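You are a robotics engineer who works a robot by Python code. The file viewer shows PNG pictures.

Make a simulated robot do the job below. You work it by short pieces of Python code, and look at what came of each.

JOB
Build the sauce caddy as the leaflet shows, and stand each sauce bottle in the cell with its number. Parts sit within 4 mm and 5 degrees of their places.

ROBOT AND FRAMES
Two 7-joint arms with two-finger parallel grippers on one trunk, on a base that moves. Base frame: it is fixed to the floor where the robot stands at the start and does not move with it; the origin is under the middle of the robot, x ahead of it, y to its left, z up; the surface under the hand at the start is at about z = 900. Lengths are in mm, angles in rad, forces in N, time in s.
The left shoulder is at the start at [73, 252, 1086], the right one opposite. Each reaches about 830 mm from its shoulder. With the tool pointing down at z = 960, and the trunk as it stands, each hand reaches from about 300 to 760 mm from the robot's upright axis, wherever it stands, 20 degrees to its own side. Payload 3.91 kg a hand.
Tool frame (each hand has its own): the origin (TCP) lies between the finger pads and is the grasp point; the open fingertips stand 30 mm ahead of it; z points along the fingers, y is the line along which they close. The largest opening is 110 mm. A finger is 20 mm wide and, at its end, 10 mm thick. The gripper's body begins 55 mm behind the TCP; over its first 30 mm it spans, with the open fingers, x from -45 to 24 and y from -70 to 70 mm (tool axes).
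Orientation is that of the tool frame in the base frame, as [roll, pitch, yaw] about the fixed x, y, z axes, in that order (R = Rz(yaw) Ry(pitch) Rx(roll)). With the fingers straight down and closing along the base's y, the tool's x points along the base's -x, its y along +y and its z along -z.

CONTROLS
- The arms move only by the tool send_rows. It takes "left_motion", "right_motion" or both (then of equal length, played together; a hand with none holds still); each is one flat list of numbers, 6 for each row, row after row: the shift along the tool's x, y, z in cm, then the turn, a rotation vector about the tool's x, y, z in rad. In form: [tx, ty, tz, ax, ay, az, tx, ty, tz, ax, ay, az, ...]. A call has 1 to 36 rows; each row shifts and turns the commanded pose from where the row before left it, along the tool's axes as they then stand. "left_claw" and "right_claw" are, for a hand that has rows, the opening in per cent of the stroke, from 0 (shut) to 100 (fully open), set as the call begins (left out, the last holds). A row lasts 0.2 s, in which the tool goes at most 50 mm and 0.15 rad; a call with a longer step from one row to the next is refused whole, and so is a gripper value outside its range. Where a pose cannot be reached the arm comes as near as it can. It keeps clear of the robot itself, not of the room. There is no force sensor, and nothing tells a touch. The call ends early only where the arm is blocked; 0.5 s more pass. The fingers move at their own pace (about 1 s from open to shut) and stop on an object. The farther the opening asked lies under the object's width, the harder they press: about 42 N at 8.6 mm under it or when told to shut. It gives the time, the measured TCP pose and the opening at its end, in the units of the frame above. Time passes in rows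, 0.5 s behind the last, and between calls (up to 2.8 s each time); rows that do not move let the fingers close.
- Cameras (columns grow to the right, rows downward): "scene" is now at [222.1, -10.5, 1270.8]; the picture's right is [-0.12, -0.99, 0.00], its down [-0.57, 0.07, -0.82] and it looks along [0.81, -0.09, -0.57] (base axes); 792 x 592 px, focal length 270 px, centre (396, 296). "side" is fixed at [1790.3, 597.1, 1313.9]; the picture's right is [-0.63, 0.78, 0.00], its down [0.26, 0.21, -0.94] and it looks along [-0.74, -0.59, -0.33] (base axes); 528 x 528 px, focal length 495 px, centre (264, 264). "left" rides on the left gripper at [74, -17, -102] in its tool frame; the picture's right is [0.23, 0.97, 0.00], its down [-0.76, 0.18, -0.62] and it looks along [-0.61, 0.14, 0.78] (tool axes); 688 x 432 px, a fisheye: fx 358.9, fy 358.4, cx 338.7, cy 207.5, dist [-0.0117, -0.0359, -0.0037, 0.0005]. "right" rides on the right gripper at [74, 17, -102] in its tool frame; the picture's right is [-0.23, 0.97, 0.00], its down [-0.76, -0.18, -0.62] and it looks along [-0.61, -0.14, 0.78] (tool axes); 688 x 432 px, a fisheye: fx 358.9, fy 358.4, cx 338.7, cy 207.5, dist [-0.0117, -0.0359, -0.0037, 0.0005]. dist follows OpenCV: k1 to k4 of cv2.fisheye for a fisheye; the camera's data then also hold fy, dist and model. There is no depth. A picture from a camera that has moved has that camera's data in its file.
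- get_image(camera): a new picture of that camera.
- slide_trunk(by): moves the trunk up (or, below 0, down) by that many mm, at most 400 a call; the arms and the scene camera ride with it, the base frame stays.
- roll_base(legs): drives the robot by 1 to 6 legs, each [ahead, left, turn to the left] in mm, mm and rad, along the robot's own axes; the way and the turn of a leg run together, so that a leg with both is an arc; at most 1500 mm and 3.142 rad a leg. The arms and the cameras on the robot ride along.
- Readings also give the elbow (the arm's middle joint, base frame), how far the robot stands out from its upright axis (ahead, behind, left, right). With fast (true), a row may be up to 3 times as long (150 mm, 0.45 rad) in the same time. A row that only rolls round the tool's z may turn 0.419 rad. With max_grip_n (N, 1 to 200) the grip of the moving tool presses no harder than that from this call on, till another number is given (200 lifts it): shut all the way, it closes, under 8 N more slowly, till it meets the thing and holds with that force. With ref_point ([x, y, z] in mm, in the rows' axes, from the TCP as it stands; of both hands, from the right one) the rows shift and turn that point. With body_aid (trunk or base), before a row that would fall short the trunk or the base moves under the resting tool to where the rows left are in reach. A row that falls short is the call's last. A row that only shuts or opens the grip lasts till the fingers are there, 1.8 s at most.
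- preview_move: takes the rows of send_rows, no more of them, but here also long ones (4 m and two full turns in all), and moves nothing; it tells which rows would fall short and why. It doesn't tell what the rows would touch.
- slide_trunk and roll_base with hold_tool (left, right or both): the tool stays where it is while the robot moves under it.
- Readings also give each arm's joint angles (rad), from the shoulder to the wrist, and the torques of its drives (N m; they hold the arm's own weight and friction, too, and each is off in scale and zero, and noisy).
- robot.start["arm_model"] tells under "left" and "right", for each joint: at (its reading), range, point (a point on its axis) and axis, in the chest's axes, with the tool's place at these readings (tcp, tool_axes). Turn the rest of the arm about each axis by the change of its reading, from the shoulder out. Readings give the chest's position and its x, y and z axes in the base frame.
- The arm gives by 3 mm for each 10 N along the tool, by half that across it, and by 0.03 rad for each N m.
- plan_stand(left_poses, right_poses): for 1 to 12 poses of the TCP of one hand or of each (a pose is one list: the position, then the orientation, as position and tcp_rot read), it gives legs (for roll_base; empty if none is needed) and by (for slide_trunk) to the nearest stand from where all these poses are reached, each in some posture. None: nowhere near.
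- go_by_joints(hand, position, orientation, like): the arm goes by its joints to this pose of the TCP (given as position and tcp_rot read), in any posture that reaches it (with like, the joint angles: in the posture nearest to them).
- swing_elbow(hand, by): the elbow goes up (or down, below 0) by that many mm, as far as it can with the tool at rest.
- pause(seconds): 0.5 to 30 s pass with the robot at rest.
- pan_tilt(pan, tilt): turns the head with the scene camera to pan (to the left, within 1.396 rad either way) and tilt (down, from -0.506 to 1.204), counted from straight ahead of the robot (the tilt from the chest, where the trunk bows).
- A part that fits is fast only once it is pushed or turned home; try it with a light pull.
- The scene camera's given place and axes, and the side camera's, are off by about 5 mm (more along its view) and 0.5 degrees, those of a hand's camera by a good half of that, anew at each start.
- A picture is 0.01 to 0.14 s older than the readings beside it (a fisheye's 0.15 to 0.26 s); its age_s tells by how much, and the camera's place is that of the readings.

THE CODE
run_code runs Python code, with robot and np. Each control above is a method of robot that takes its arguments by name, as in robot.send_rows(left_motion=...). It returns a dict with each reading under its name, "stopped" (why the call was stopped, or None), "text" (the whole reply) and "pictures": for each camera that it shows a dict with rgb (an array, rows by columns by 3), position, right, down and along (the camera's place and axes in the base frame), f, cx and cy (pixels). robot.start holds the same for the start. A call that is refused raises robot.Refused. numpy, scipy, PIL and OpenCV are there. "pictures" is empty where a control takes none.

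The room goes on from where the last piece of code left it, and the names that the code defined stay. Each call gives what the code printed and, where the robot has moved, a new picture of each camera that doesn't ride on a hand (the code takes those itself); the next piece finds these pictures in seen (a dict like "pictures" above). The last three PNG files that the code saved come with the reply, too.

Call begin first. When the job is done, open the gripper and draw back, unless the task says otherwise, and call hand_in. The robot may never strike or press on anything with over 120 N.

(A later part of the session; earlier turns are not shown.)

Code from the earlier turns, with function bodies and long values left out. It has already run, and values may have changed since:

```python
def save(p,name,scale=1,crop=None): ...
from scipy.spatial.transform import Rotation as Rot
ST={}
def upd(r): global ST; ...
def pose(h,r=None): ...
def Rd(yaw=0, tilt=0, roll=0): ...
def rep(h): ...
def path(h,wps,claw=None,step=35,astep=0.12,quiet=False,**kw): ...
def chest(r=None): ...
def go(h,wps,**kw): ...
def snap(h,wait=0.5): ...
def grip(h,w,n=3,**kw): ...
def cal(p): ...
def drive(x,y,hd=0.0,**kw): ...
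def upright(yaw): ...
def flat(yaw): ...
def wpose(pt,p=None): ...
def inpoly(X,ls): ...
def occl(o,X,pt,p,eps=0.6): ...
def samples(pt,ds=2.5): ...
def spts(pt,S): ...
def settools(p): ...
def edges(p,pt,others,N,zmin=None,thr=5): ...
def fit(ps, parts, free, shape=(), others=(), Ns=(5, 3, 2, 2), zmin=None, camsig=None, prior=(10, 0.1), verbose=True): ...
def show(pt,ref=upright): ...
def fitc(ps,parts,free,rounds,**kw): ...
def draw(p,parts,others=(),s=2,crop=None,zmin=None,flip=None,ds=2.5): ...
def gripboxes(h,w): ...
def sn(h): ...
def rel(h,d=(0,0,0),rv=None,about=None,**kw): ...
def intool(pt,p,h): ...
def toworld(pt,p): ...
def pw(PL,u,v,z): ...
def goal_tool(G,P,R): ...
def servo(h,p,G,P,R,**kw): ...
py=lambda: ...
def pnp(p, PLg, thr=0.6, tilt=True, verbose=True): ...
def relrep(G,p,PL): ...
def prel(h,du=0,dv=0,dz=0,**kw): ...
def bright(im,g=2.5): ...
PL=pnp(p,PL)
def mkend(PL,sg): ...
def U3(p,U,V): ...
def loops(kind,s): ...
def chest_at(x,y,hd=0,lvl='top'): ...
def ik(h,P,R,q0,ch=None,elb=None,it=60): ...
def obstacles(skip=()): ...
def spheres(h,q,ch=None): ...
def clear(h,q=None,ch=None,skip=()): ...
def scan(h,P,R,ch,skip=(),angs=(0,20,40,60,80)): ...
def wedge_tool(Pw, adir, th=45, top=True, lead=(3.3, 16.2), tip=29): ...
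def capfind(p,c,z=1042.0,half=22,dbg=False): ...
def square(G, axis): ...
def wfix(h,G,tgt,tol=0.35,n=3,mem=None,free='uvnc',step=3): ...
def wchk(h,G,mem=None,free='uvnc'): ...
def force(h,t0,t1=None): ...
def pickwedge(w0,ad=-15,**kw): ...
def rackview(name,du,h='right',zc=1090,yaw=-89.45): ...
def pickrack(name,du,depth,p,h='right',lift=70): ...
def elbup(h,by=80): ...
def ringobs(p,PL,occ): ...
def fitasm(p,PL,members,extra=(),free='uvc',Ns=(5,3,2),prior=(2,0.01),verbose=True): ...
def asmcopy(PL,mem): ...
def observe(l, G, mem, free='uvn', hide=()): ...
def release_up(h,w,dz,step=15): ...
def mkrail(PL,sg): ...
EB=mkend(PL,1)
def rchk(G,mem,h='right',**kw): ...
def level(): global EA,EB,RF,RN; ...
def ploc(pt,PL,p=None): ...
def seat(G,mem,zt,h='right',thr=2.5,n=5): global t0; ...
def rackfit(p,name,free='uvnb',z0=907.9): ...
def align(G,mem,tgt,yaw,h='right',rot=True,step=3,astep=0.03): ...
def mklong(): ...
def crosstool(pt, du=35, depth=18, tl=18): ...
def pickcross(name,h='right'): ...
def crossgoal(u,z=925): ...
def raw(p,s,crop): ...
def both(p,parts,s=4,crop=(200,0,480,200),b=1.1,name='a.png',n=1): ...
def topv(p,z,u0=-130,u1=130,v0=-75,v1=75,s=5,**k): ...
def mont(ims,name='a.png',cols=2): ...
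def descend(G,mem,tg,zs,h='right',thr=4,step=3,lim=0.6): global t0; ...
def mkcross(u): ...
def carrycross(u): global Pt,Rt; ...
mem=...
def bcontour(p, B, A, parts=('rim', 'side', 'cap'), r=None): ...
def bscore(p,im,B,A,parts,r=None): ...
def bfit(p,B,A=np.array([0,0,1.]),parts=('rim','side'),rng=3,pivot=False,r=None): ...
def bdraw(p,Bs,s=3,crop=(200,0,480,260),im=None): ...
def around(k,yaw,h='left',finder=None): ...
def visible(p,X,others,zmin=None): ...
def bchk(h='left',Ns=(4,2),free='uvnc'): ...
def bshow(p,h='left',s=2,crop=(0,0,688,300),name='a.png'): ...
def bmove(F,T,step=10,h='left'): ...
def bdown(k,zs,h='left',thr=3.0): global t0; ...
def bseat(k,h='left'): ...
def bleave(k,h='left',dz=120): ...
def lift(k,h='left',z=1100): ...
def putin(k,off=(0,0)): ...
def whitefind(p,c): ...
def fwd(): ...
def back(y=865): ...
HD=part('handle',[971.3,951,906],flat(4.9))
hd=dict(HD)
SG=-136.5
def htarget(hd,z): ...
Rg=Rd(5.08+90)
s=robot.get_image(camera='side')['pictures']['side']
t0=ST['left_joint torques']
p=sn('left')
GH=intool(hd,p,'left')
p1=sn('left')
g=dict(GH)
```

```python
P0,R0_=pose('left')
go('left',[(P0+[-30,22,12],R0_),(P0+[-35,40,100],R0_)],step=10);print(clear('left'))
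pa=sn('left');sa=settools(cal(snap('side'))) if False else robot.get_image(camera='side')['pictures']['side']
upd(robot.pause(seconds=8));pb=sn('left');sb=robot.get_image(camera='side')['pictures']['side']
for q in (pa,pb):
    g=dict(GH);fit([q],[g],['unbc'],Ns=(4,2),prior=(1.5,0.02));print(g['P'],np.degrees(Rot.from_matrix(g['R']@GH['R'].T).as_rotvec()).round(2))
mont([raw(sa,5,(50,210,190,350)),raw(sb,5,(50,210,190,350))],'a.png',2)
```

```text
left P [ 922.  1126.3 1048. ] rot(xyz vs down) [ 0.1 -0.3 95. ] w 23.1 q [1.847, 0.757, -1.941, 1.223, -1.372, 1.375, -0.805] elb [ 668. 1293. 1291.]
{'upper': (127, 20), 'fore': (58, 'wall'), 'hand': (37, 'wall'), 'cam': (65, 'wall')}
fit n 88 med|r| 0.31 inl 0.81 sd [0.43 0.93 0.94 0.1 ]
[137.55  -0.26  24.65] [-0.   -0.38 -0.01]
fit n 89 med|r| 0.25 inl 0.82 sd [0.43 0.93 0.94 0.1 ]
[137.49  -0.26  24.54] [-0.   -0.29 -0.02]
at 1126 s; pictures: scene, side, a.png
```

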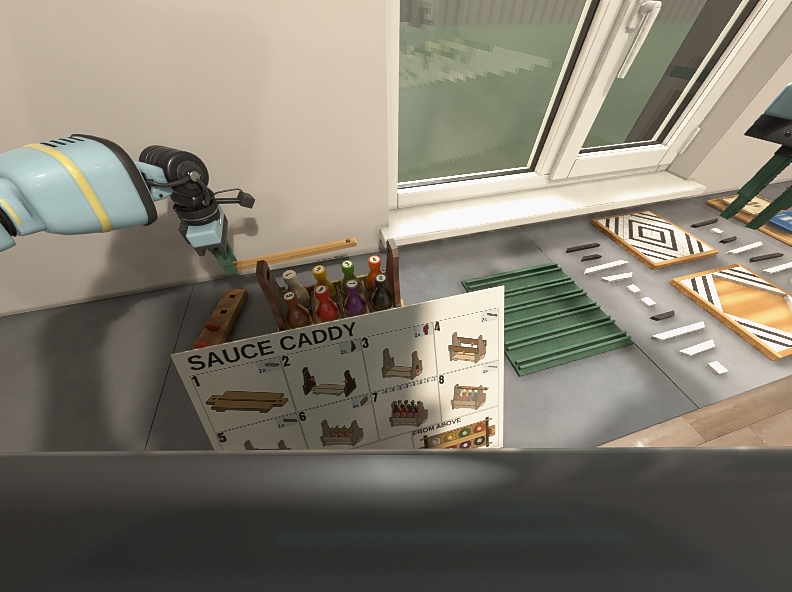

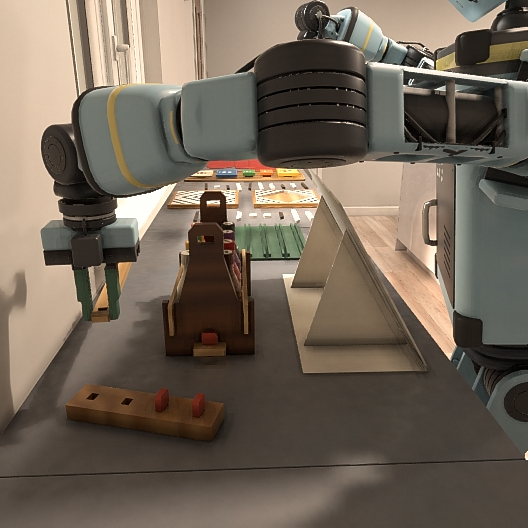

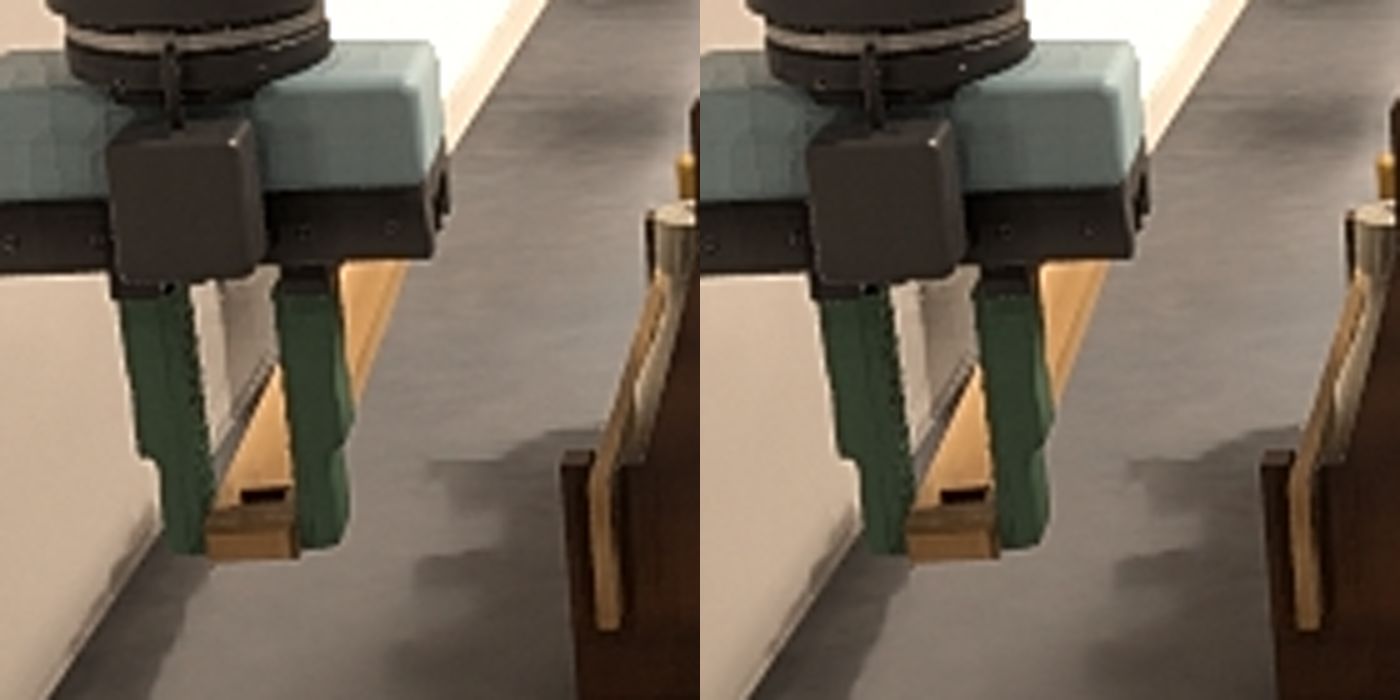

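```python
go('left',[([905,1130,1190],Rg),([800,1080,1255],Rd(78))],step=18);print(clear('left'))
drive(292,870,0);rep('left');rep('right');print(clear('left'),clear('right'))
go('left',[([730,1060,1240],Rd(90.7))],step=18);print(clear('left'))
p=sn('left');Ph,Rh=wpose(GH,p);print(Ph,Rh.round(3))
Pr=Ph+Rh@[137.5,0,0]+[0,0,19]
scan('right',Pr,Rd(-89.3),chest(),angs=(20,45))
for y in (470,620,767): scan('right',[787,y,1116],Rd(-89.3),chest(),angs=(20,45))
```

```text
left P [ 799.6 1080.1 1253.6] rot(xyz vs down) [ 0.1 -0.3 78.2] w 23.1 q [2.243, 0.846, -1.808, 1.648, -1.194, 1.737, -0.735] elb [ 625. 1326. 1384.]
{'upper': (169, 20), 'fore': (180, 'wall'), 'hand': (157, 'wall'), 'cam': (212, 'wall')}
base [298.6 868.4] hd -0.003 trunk [-516.0, -2.0] chest [ 277.  867. 1264.] head [0.0, 0.848] t 1131.4
left P [ 738.2 1154.1 1253.5] rot(xyz vs down) [ 0.1 -0.2 92.7] w 23.1 q [2.241, 0.845, -1.808, 1.646, -1.192, 1.735, -0.735] elb [ 507. 1346. 1383.]
right P [ 675.7  434.  1280.7] rot(xyz vs down) [  0.2  -0.5 -60.2] w 15.7 q [2.417, 1.189, -1.868, 1.695, -1.258, 1.92, -1.571] elb [ 415.  318. 1357.]
{'upper': (220, 20), 'fore': (235, 20), 'hand': (172, 20), 'cam': (222, 30)} {'upper': (262, 20), 'fore': (304, 'wall'), 'hand': (282, 'wall'), 'cam': (256, 20)}
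left P [ 729.9 1061.5 1241.6] rot(xyz vs down) [-0.   0.2 90.9] w 23.1 q [2.238, 0.681, -1.765, 1.712, -1.147, 1.656, -0.543] elb [ 543. 1306. 1390.]
{'upper': (199, 20), 'fore': (206, 20), 'hand': (145, 20), 'cam': (211, 30)}
[ 732.8   924.63 1217.58] [[ 0.02  1.   -0.  ]
 [-1.    0.02  0.01]
 [ 0.01  0.    1.  ]]
 dist 496
   20 err 0.0 [ 2.24  0.38 -1.79  1.57 -1.08  1.57 -0.45] [ 582.  520. 1414.] {'upper': (189, 20), 'fore': (210, 20), 'hand': (144, 20), 'cam': (216, 20)}
   45 err 0.0 [ 2.52  0.26 -2.2   1.57 -0.75  1.32 -0.64] [ 541.  555. 1484.] {'upper': (217, 20), 'fore': (229, 20), 'hand': (144, 20), 'cam': (216, 20)}
 dist 508
   20 err 0.0 [ 2.23  0.93 -2.21  1.51 -1.25  1.39 -1.13] [ 501.  363. 1351.] {'upper': (229, 20), 'fore': (193, 'wall'), 'hand': (171, 'wall'), 'cam': (208, 'wall')}
   45 err 0.1 [ 2.42  0.79 -2.57  1.51 -1.03  1.21 -1.22] [ 504.  389. 1399.] {'upper': (231, 20), 'fore': (193, 'wall'), 'hand': (171, 'wall'), 'cam': (208, 'wall')}
 dist 487
   20 err 0.0 [ 2.13  0.7  -2.04  1.61 -1.26  1.38 -0.78] [ 556.  421. 1355.] {'upper': (203, 20), 'fore': (168, 20), 'hand': (129, 20), 'cam': (104, 30)}
   45 err 0.0 [ 2.41  0.5  -2.51  1.61 -0.91  1.09 -0.94] [ 548.  470. 1431.] {'upper': (214, 20), 'fore': (175, 20), 'hand': (129, 20), 'cam': (104, 30)}
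 dist 510
   20 err 0.0 [ 2.03  0.38 -1.9   1.5  -1.25  1.4  -0.54] [ 609.  519. 1350.] {'upper': (153, 20), 'fore': (122, 30), 'hand': (36, 30), 'cam': (97, 30)}
   45 err 0.0 [ 2.29  0.23 -2.31  1.5  -0.89  1.13 -0.7 ] [ 589.  560. 1421.] {'upper': (180, 20), 'fore': (122, 30), 'hand': (36, 30), 'cam': (97, 30)}
at 1134 s; pictures: scene, side
```

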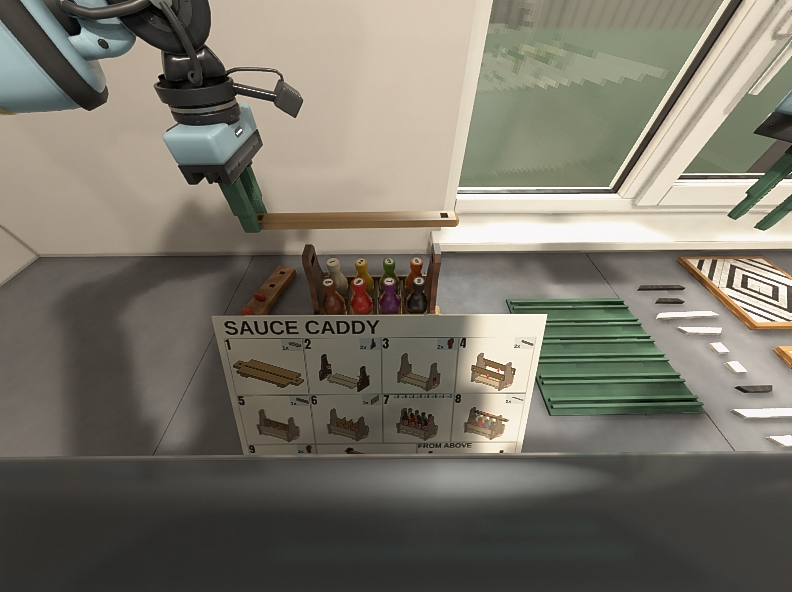

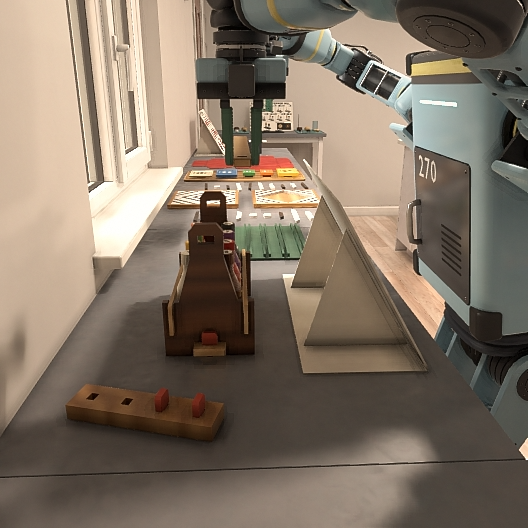

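```python
RR=Rd(-89.1)
go('right',[([735,700,1270],RR),(Pr+[0,-15,32],RR)],claw=36,step=22);print(clear('right'))
p=sn('right');hw=toworld(GH,p);h0=hw['P'].copy()
fit([p],[hw],['uvnc'],Ns=(7,4,2),prior=(3,0.004));print(h0,hw['P'],hw['R'].round(4))
save(bright(draw(p,[hw],s=3,crop=(150,0,530,260)),1.1),'a.png')
```

```text
right P [ 736.2  772.  1271. ] rot(xyz vs down) [  0.    0.2 -89.2] w 39.6 q [2.314, 0.393, -1.817, 1.527, -1.014, 1.602, -0.515] elb [ 566.  516. 1435.]
{'upper': (201, 20), 'fore': (235, 20), 'hand': (172, 20), 'cam': (243, 20)}
fit n 95 med|r| 0.27 inl 0.84 sd [0.4  0.37 0.87 0.3 ]
[ 734.77  924.52 1218.98] [ 734.41  924.69 1216.58] [[ 0.01  1.   -0.  ]
 [-1.    0.01  0.01]
 [ 0.01  0.    1.  ]]
at 1139 s; pictures: scene, side, a.png
```

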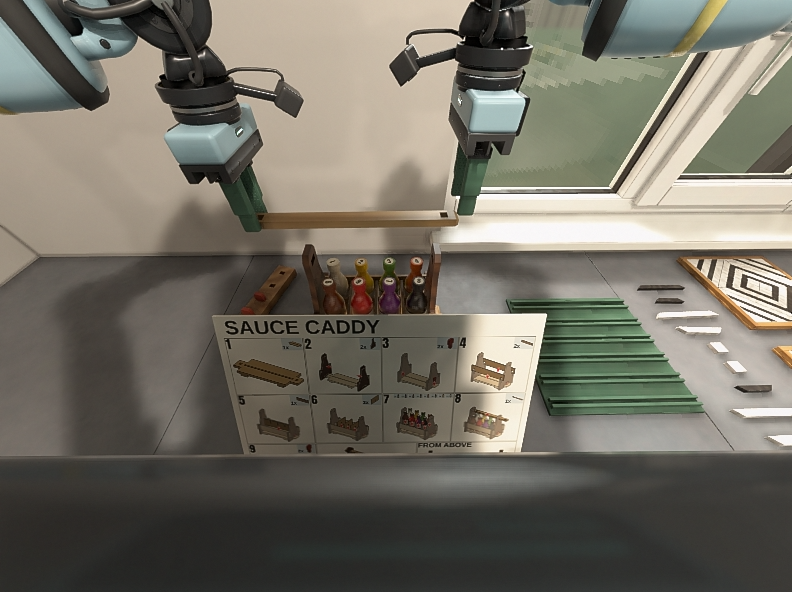

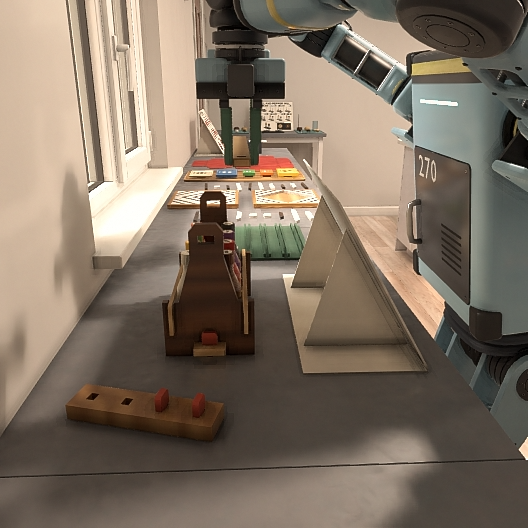

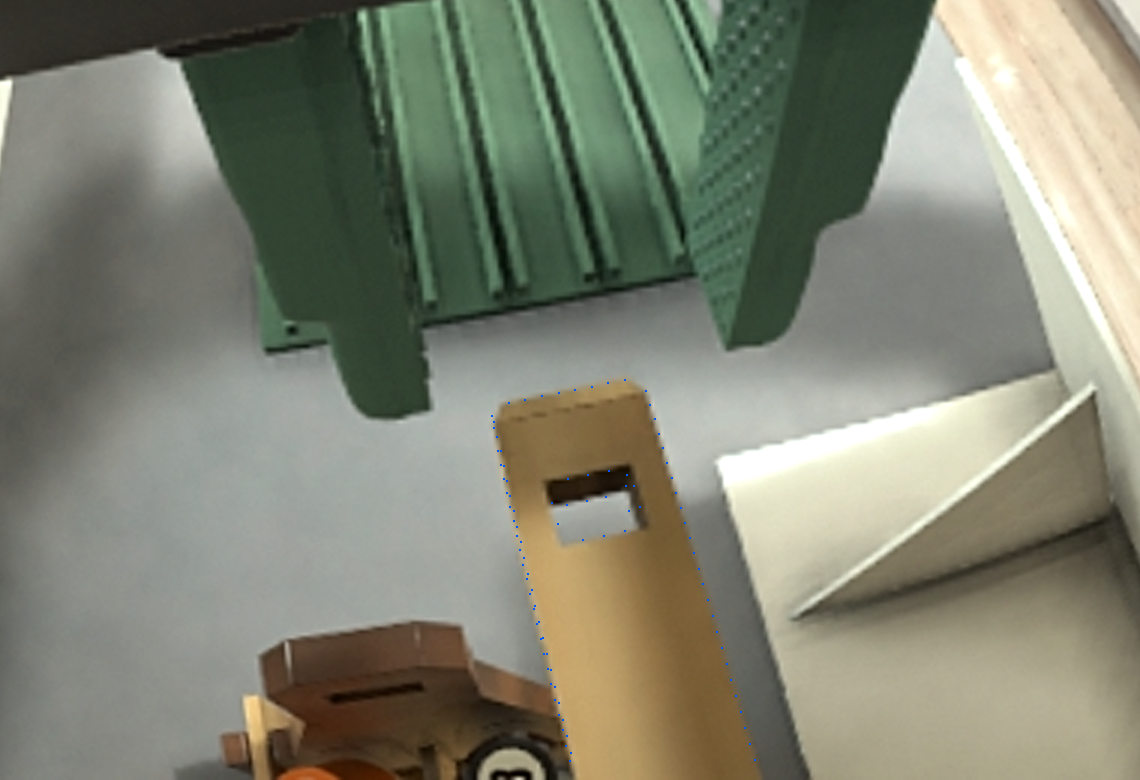

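```python
def rtarget(hw): return hw['P']+hw['R']@[138,0,19]
rel('right',rtarget(hw)+[0,0,14]-p['tools']['right'][0],step=5,quiet=True)
for i in range(3):
    p=sn('right');fit([p],[hw],['uvnc'],Ns=(4,2),prior=(2,0.004),verbose=False);d=rtarget(hw)-p['tools']['right'][0];print(d.round(2),np.degrees(Rot.from_matrix(intool(hw,p,'right')['R']@np.array([[-1,0,0],[0,1,0],[0,0,-1.]]).T).as_rotvec()).round(2))
    if np.abs(d[:2]).max()<0.5 and abs(d[2])<1.5: break
    if i<2: rel('right',d,step=3,quiet=True)
save(bright(draw(p,[hw],s=3,crop=(150,0,530,260)),1.1),'a.png')
```

```text
[  0.26  -0.54 -13.06] [-0.16 -0.62  0.05]
[0.41 1.6  0.6 ] [-0.19 -0.65 -0.01]
[ 0.39  0.62 -0.53] [-0.17 -0.66 -0.  ]
at 1143 s; pictures: scene, side, a.png
```

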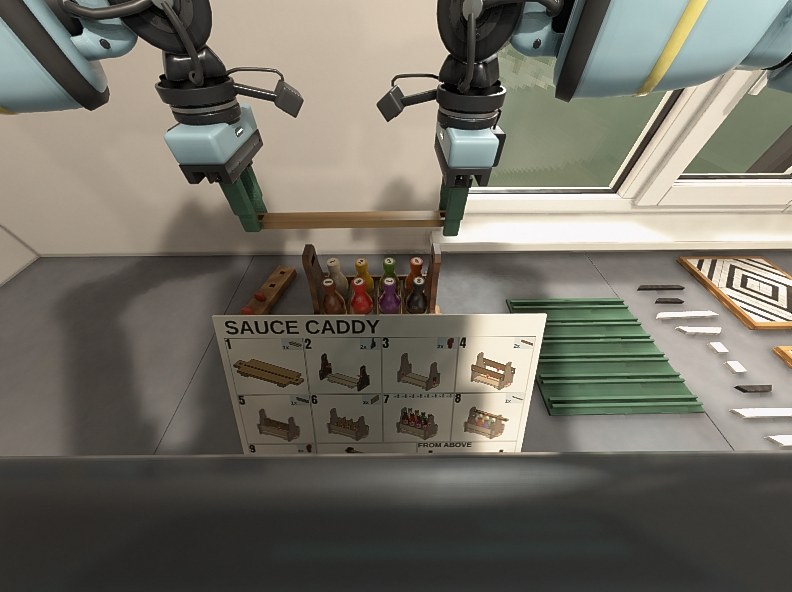

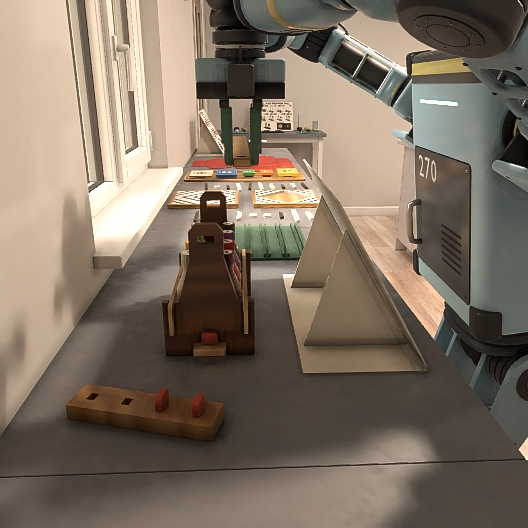

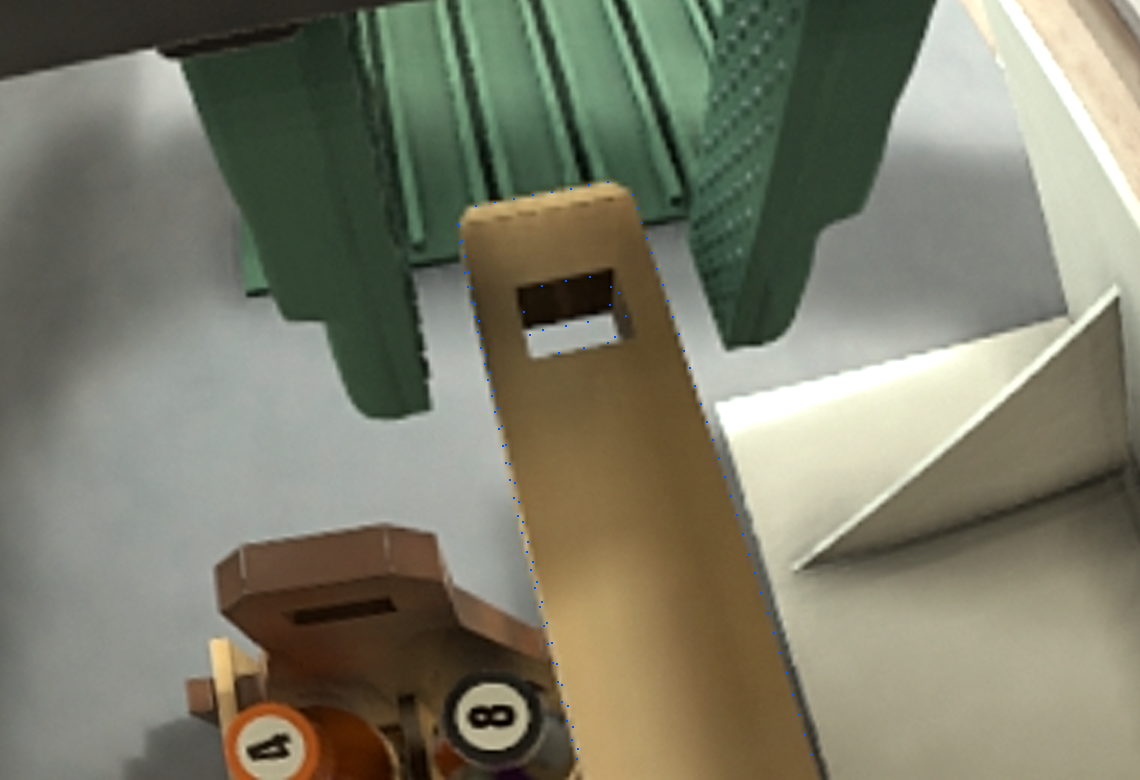

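```python
w=grip('right',0,7,max_grip_n=200);print('width',w)
assert 21.5<w<25
p=sn('right');fit([p],[hw],['uvnc'],Ns=(4,2),prior=(1,0.004),verbose=False);GR=intool(hw,p,'right');print(GR['P'],GR['R'].round(4))
l0=sn('left')
grip('left',38,6)
l1=sn('left');g=dict(GH);fit([l1],[g],['uvn'],Ns=(5,3,2),prior=(2,0.02));print(GH['P'],g['P'])
print(ST['right_width'])
mont([bright(draw(l0,[GH],s=3,crop=(200,0,480,260)),1.2),bright(draw(l1,[g],s=3,crop=(200,0,480,260)),1.2)],'a.png',2)
```

```text
width 23.0
[137.48   0.05  20.88] [[-1.   -0.    0.01]
 [-0.    1.   -0.  ]
 [-0.01 -0.   -1.  ]]
fit n 113 med|r| 0.22 inl 0.67 sd [0.42 0.1  0.6 ]
[137.27  -0.26  24.23] [137.94  -0.32  24.89]
23.0
at 1148 s; pictures: scene, side, a.png
```

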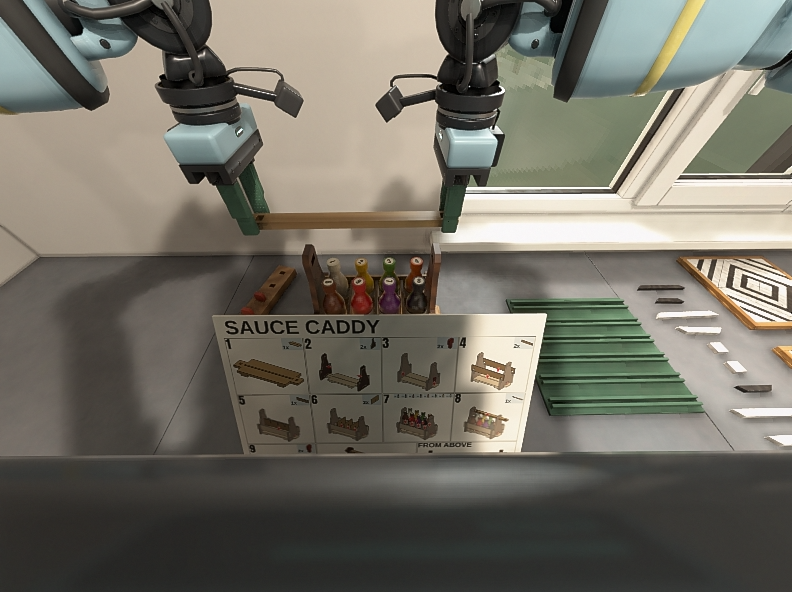

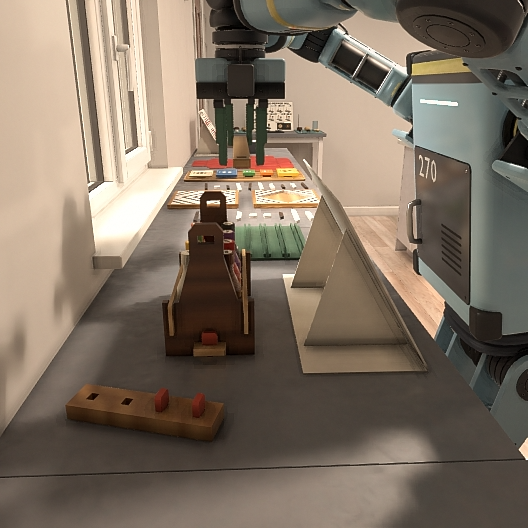

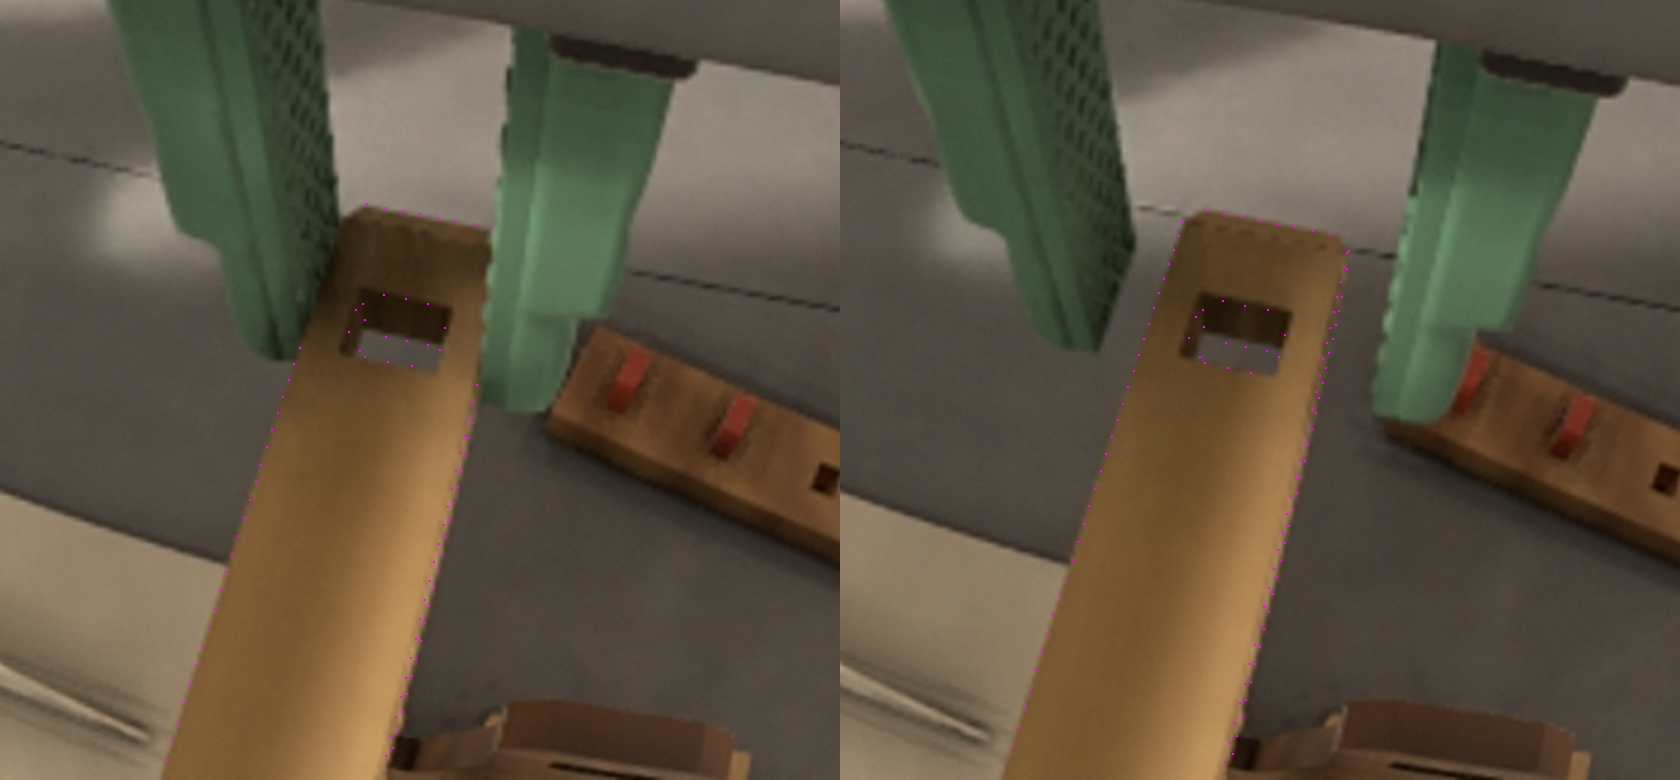

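```python
p=sn('right');l1=sn('left')
EL=wpose(g,l1);ER=wpose(GR,p);eL=EL[0]+EL[1]@[-131,0,0];eR=ER[0]+ER[1]@[131,0,0];print('ends',eL,eR,'model left end',ER[0]+ER[1]@[-131,0,0])
# level the in-hand model on the two measured ends (height only)
a=np.arctan2(eR[2]-eL[2],262.)-np.arcsin(ER[1][2,0]);print('pitch corr deg',np.degrees(a))
dR=Rot.from_rotvec([0,-a,0]).as_matrix();piv=GR['P']+GR['R']@[131,0,0];GR['R']=GR['R']@dR;GR['P']=piv-GR['R']@[131,0,0]
ER=wpose(GR,p);print(ER[0]+ER[1]@[-131,0,0])
P0,R0_=pose('left');go('left',[(P0+[0,25,25],R0_),(P0+[0,80,35],R0_)],step=10,quiet=True)
ZH=1096.8
def hgoal(tip,dv=0,dz=0): return goal_tool(GR,pw(PL,tip+150.8,dv,ZH+dz),flat(py()))
Pt,Rt=hgoal(150.5);print(Pt)
go('right',[(Pt+[0,0,110],Rt),(Pt,Rt)],step=20);print(clear('right'))
V1=(pw(PL,110,-12,1178),Rd(90));V2=(pw(PL,135,14,1160),Rd(22,35))
for V in (V1,V2): scan('left',*V,chest(),angs=(30,))
```

```text
ends [ 731.47 1055.3  1216.59] [ 735.09  794.02 1217.15] model left end [ 731.44 1055.98 1214.58]
pitch corr deg -0.44098062084129613
[ 731.43 1055.99 1216.59]
[ 793.    464.69 1116.18]
right P [ 794.6  464.7 1116.8] rot(xyz vs down) [  0.    0.1 -89.2] w 23.0 q [2.098, 0.955, -2.005, 1.461, -1.337, 1.485, -1.14] elb [ 504.  359. 1328.]
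{'upper': (225, 20), 'fore': (185, 'wall'), 'hand': (163, 'wall'), 'cam': (200, 'wall')}
 dist 586
   30 err 0.0 [ 2.13 -0.12 -1.9   1.04 -1.02  1.48 -0.51] [ 606. 1050. 1380.] {'upper': (132, 20), 'fore': (179, 20), 'hand': (96, 30), 'cam': (155, 30)}
 dist 562
   30 err 0.0 [ 2.09 -0.23 -1.88  1.2  -1.68  1.48 -1.34] [ 602. 1015. 1365.] {'upper': (124, 20), 'fore': (121, 20), 'hand': (73, 30), 'cam': (72, 20)}
at 1157 s; pictures: scene, side
```

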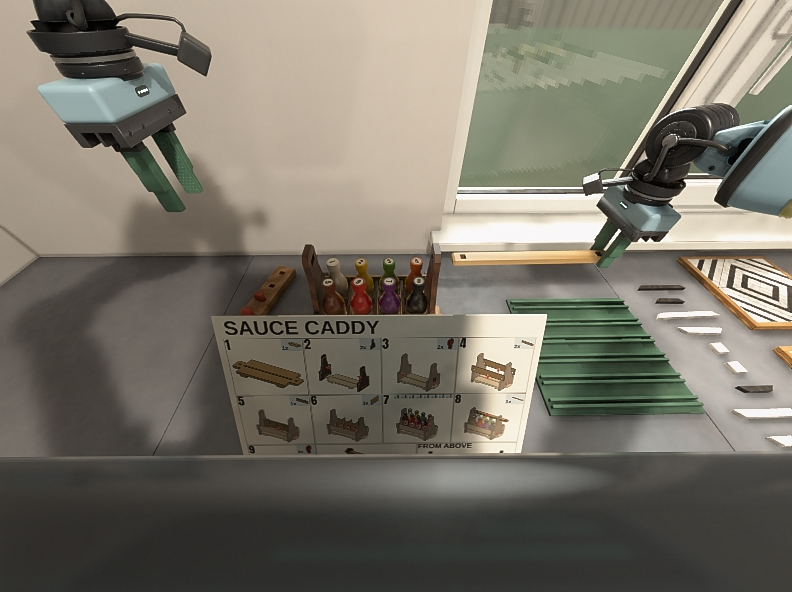

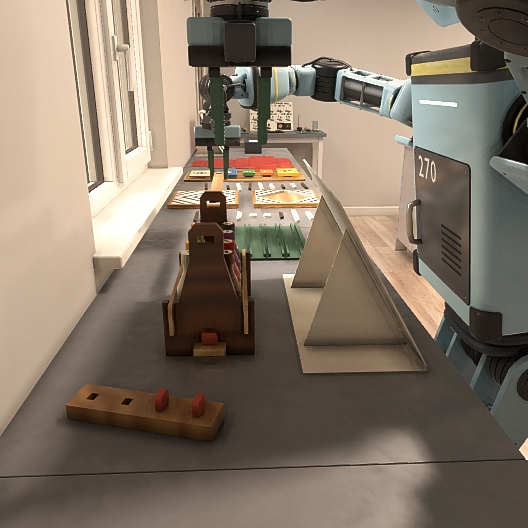

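```python
def anchor(l,E,hide=(),verbose=True):
    # move the camera so that the caddy (then panel E's upper part) sits at its nominal pose
    PLl,ml=asmcopy(PL,mem);fitasm(l,PLl,ml,list(hide),free='uvnabc',Ns=(6,3,2),prior=(2,0.004),verbose=False)
    def mv(l,dR,t):
        q=dict(l);q['position']=dR@np.array(l['position'])+t
        for k in('right','down','along'): q[k]=dR@np.array(l[k])
        q['tools']=dict(l['tools']);P,R=l['tools'][l['name']];q['tools'][l['name']]=(dR@P+t,dR@R);return q
    dR=PL['R']@PLl['R'].T;q=mv(l,dR,PL['P']-dR@PLl['P'])
    e=dict(E);e['sel']=lambda X: X[:,1]>160
    sd=fit([q],[e],['uvn'],others=[PL]+[m for m in mem if m is not E]+list(hide),Ns=(3,2),prior=(0.7,0.002),verbose=False)
    if verbose: print('asm shift',(PLl['P']-PL['P']).round(2),'panel top shift uvz',(PL['R'].T@(e['P']-E['P'])).round(2),sd.round(2))
    return mv(q,np.eye(3),E['P']-e['P'])
def tipfit(ls,p,free='uvn'):
    hw=toworld(GR,p);hw['sel']=lambda X: (X[:,0]<-60)&(X[:,0]>-143)
    fit(ls,[hw],[free],others=[PL]+mem,Ns=(6,3,2),prior=(2,0.003))
    T=PL['R'].T@(hw['P']+hw['R']@[-150.8,0,0]-PL['P'])+[0,0,919-ZH];print('tip u, v, z-ZH',T.round(2));return hw,T
go('left',[(V1[0]+[0,0,40],V1[1]),V1],claw=75,step=25);print(clear('left'));la=sn('left')
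go('left',[(V2[0]+[0,0,15],V2[1]),V2],step=20);print(clear('left'));lb=sn('left')
p=sn('right');hw=toworld(GR,p)
qa=anchor(la,EB,[hw]);qb=anchor(lb,EB,[hw])
for ls in ([qa],[qb],[qa,qb]): hw,T=tipfit(ls,p)
mont([bright(draw(q,[hw,PL]+mem,s=3,crop=(140,0,540,220)),1.2) for q in (qa,qb)],'a.png',1)
```

```text
left P [ 779.   792.3 1178.5] rot(xyz vs down) [ 0.1  0.1 90. ] w 82.7 q [2.049, -0.11, -1.765, 1.019, -1.162, 1.559, -0.476] elb [ 614. 1051. 1359.]
{'upper': (117, 20), 'fore': (167, 20), 'hand': (96, 30), 'cam': (156, 30)}
left P [ 803.5  767.9 1159.2] rot(xyz vs down) [  0.4 -35.5  21.7] w 82.7 q [2.14, -0.258, -1.957, 1.194, -1.604, 1.419, -1.34] elb [ 593. 1007. 1379.]
{'upper': (134, 20), 'fore': (121, 20), 'hand': (71, 30), 'cam': (71, 20)}
asm shift [0.03 1.25 1.21] panel top shift uvz [-0.06 -0.1  -0.23] [0.14 0.54 0.22]
asm shift [-1.12  2.1   1.05] panel top shift uvz [-0.08  0.1  -0.08] [0.29 0.31 0.26]
fit n 16 med|r| 0.14 inl 0.75 sd [0.36 0.24 1.75]
tip u, v, z-ZH [150.94  -0.73  -1.29]
fit n 28 med|r| 0.14 inl 0.93 sd [0.39 1.21 1.2 ]
tip u, v, z-ZH [152.25  -0.12  -1.32]
fit n 42 med|r| 0.13 inl 0.93 sd [0.16 0.2  0.23]
tip u, v, z-ZH [152.32  -0.7   -0.76]
at 1165 s; pictures: scene, side, a.png
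```

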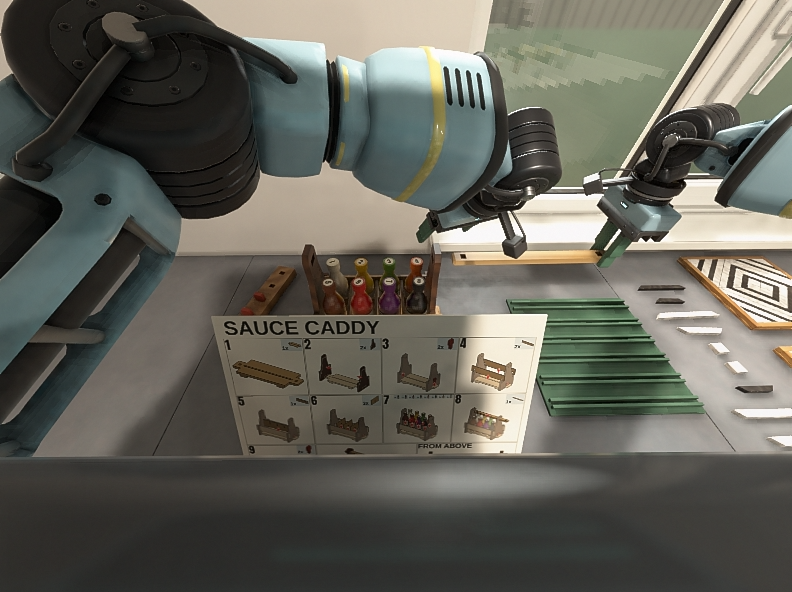

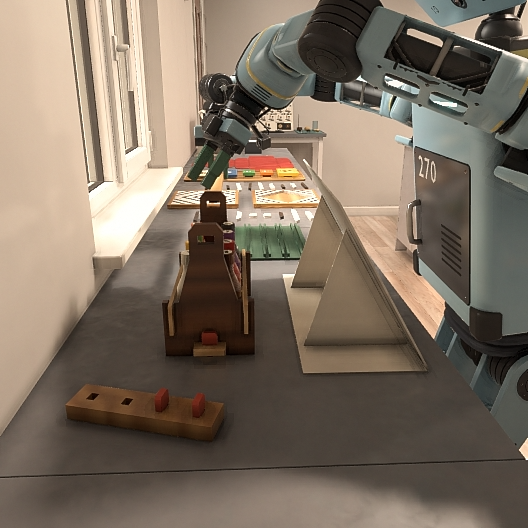

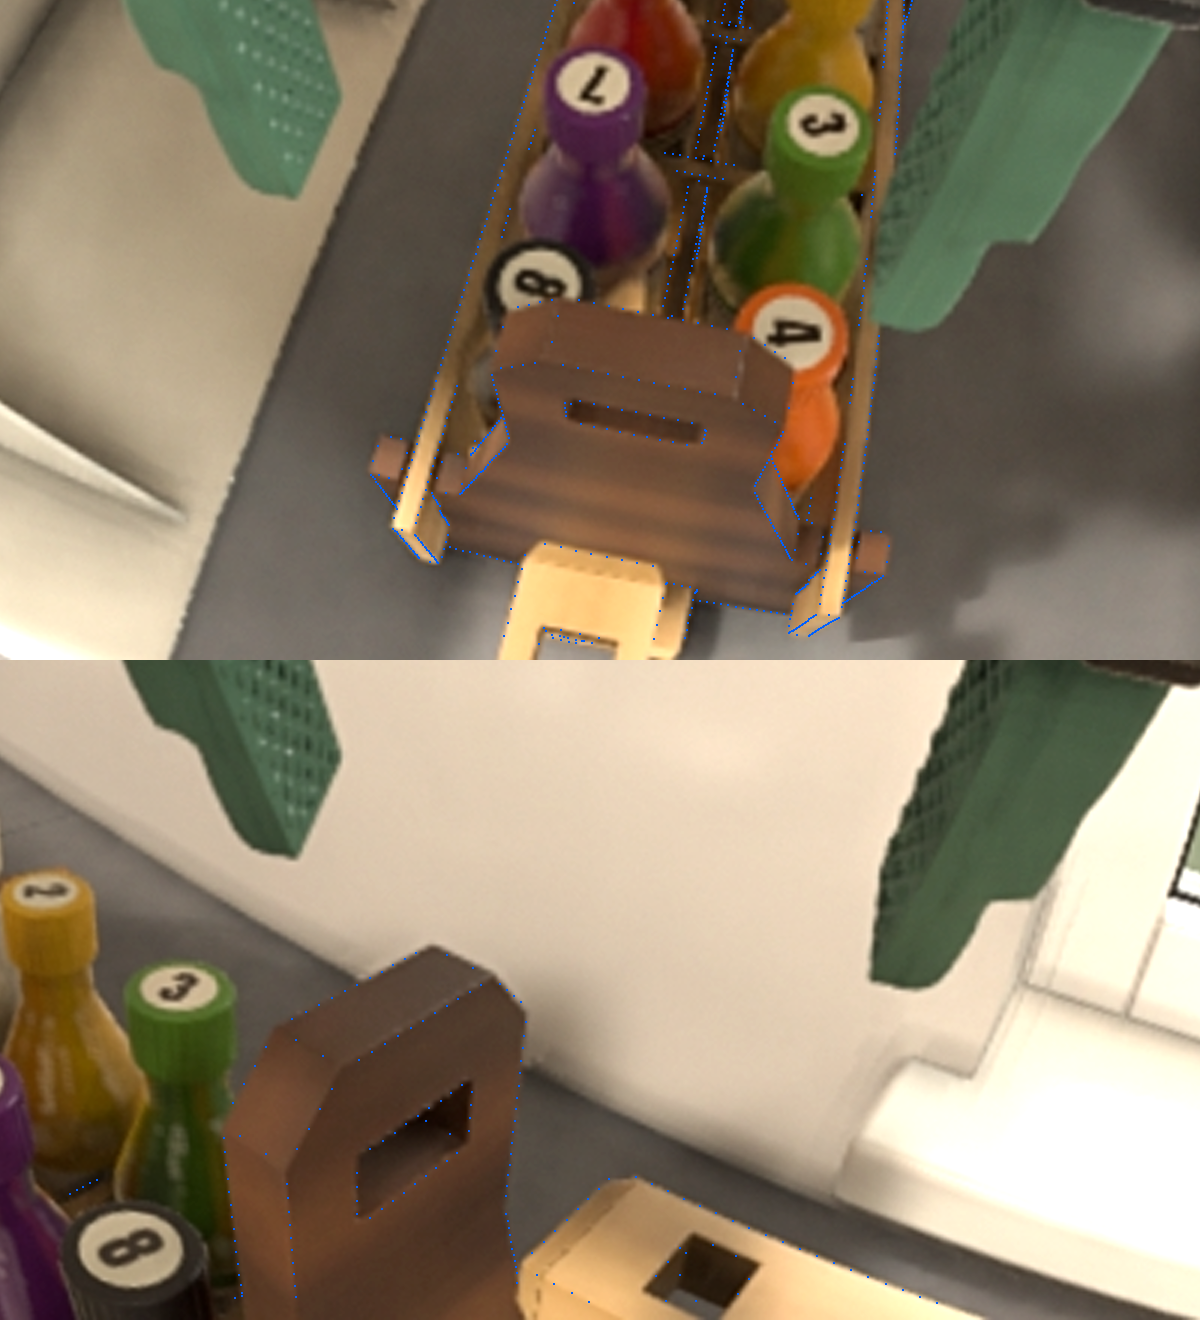

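```python
prel('right',-22.5,0.7,0.8,step=4,quiet=True)
V2=(pw(PL,135,-8,1155),Rd(20,30));go('left',[V2],step=12,quiet=True);print(clear('left'))
p=sn('right');lb=sn('left');qb=anchor(lb,EB,[toworld(GR,p)]);hw,T=tipfit([qb],p)
V1=(pw(PL,128,-14,1172),Rd(90));go('left',[(V1[0]+[0,0,8],V1[1]),V1],step=15,quiet=True)
p=sn('right');la=sn('left');qa=anchor(la,EB,[toworld(GR,p)]);hw,T=tipfit([qa],p);hw,T=tipfit([qa,qb],p)
mont([bright(draw(q,[hw,PL]+mem,s=4,crop=(190,10,490,170)),1.1) for q in (qa,qb)],'a.png',1)
```

```text
{'upper': (134, 20), 'fore': (123, 20), 'hand': (74, 30), 'cam': (58, 20)}
asm shift [-1.26  0.69  0.14] panel top shift uvz [-0.17  0.25 -0.19] [0.4  0.37 0.27]
fit n 92 med|r| 0.21 inl 0.97 sd [0.28 0.54 0.56]
tip u, v, z-ZH [130.46   0.52  -0.72]
asm shift [ 1.07  2.73 -0.07] panel top shift uvz [-0.07 -0.01 -0.21] [0.12 0.51 0.26]
fit n 56 med|r| 0.17 inl 0.91 sd [0.38 0.09 1.1 ]
tip u, v, z-ZH [131.27  -0.83   0.91]
fit n 148 med|r| 0.24 inl 0.91 sd [0.15 0.08 0.12]
tip u, v, z-ZH [131.08  -0.82   0.67]
at 1172 s; pictures: scene, side, a.png
```

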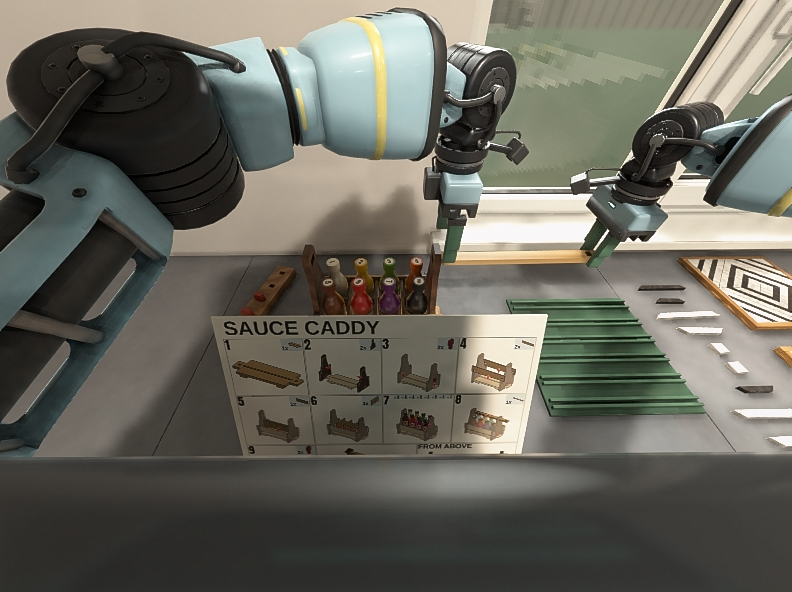

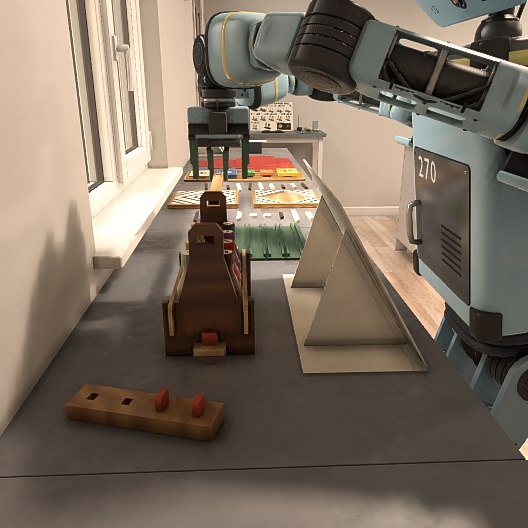

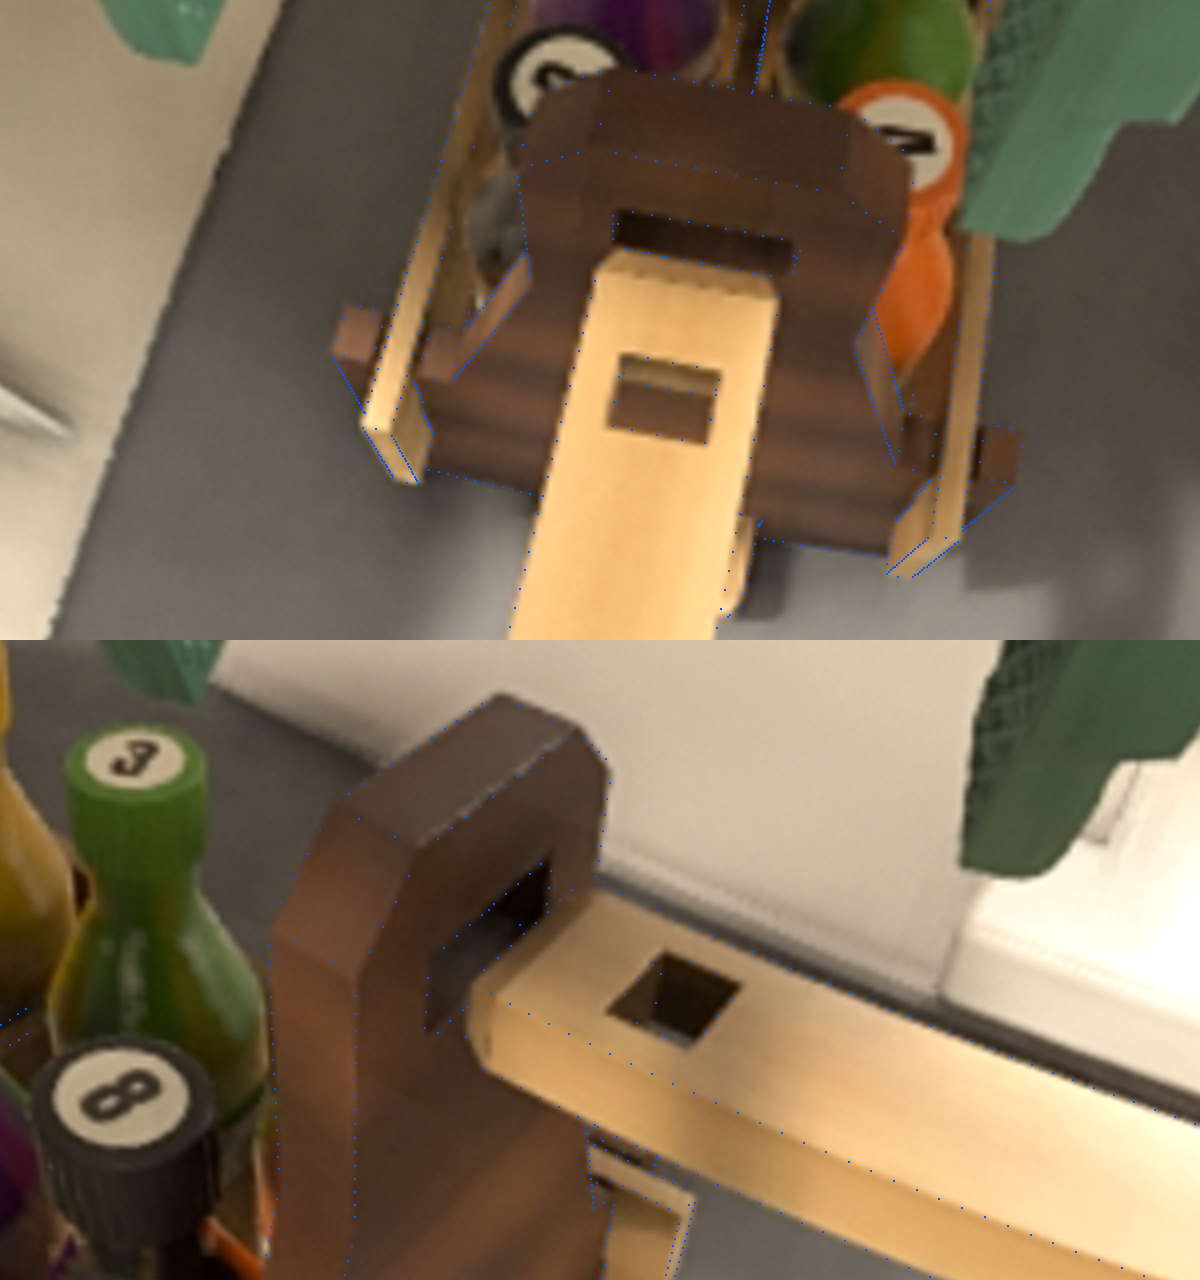

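```python
def feed(steps,E,thr=4,look=True):
    global t0
    t0=ST['right_joint torques']
    for d in steps:
        prel('right',*d,step=2 if abs(d[0])<9 else 5,quiet=True);f=force('right',t0);t0=ST['right_joint torques'];print(d,'dF',f)
        if look:
            p=sn('right');l=sn('left');q=anchor(l,E,[toworld(GR,p)],verbose=False);hw,T=tipfit([q],p,'uv')
        if np.abs(f).max()>thr: print('STOP');break
    return (q,hw,T) if look else None
q,hw,T=feed([(-4,0.8,-0.6),(-4,0,0),(-5,0,0),(-8,0,0)],EB)
save(bright(draw(q,[hw,PL]+mem,s=4,crop=(190,10,490,200)),1.1),'a.png')
```

```text
(-4, 0.8, -0.6) dF [-0.2  0.1 -0. ]
fit n 59 med|r| 0.23 inl 0.83 sd [0.22 0.09]
tip u, v, z-ZH [126.98   0.41   1.01]
(-4, 0, 0) dF [-0.1 -0.4  0.7]
fit n 60 med|r| 0.22 inl 0.9 sd [0.34 0.08]
tip u, v, z-ZH [119.11   0.4    1.53]
(-5, 0, 0) dF [ 0.1  0.4 -0.2]
fit n 60 med|r| 0.2 inl 0.85 sd [0.32 0.08]
tip u, v, z-ZH [116.45   0.61   1.02]
(-8, 0, 0) dF [-0.2  0.5 -0.9]
fit n 58 med|r| 0.24 inl 0.91 sd [0.37 0.08]
tip u, v, z-ZH [107.11   0.68   0.88]
at 1180 s; pictures: scene, side, a.png
```

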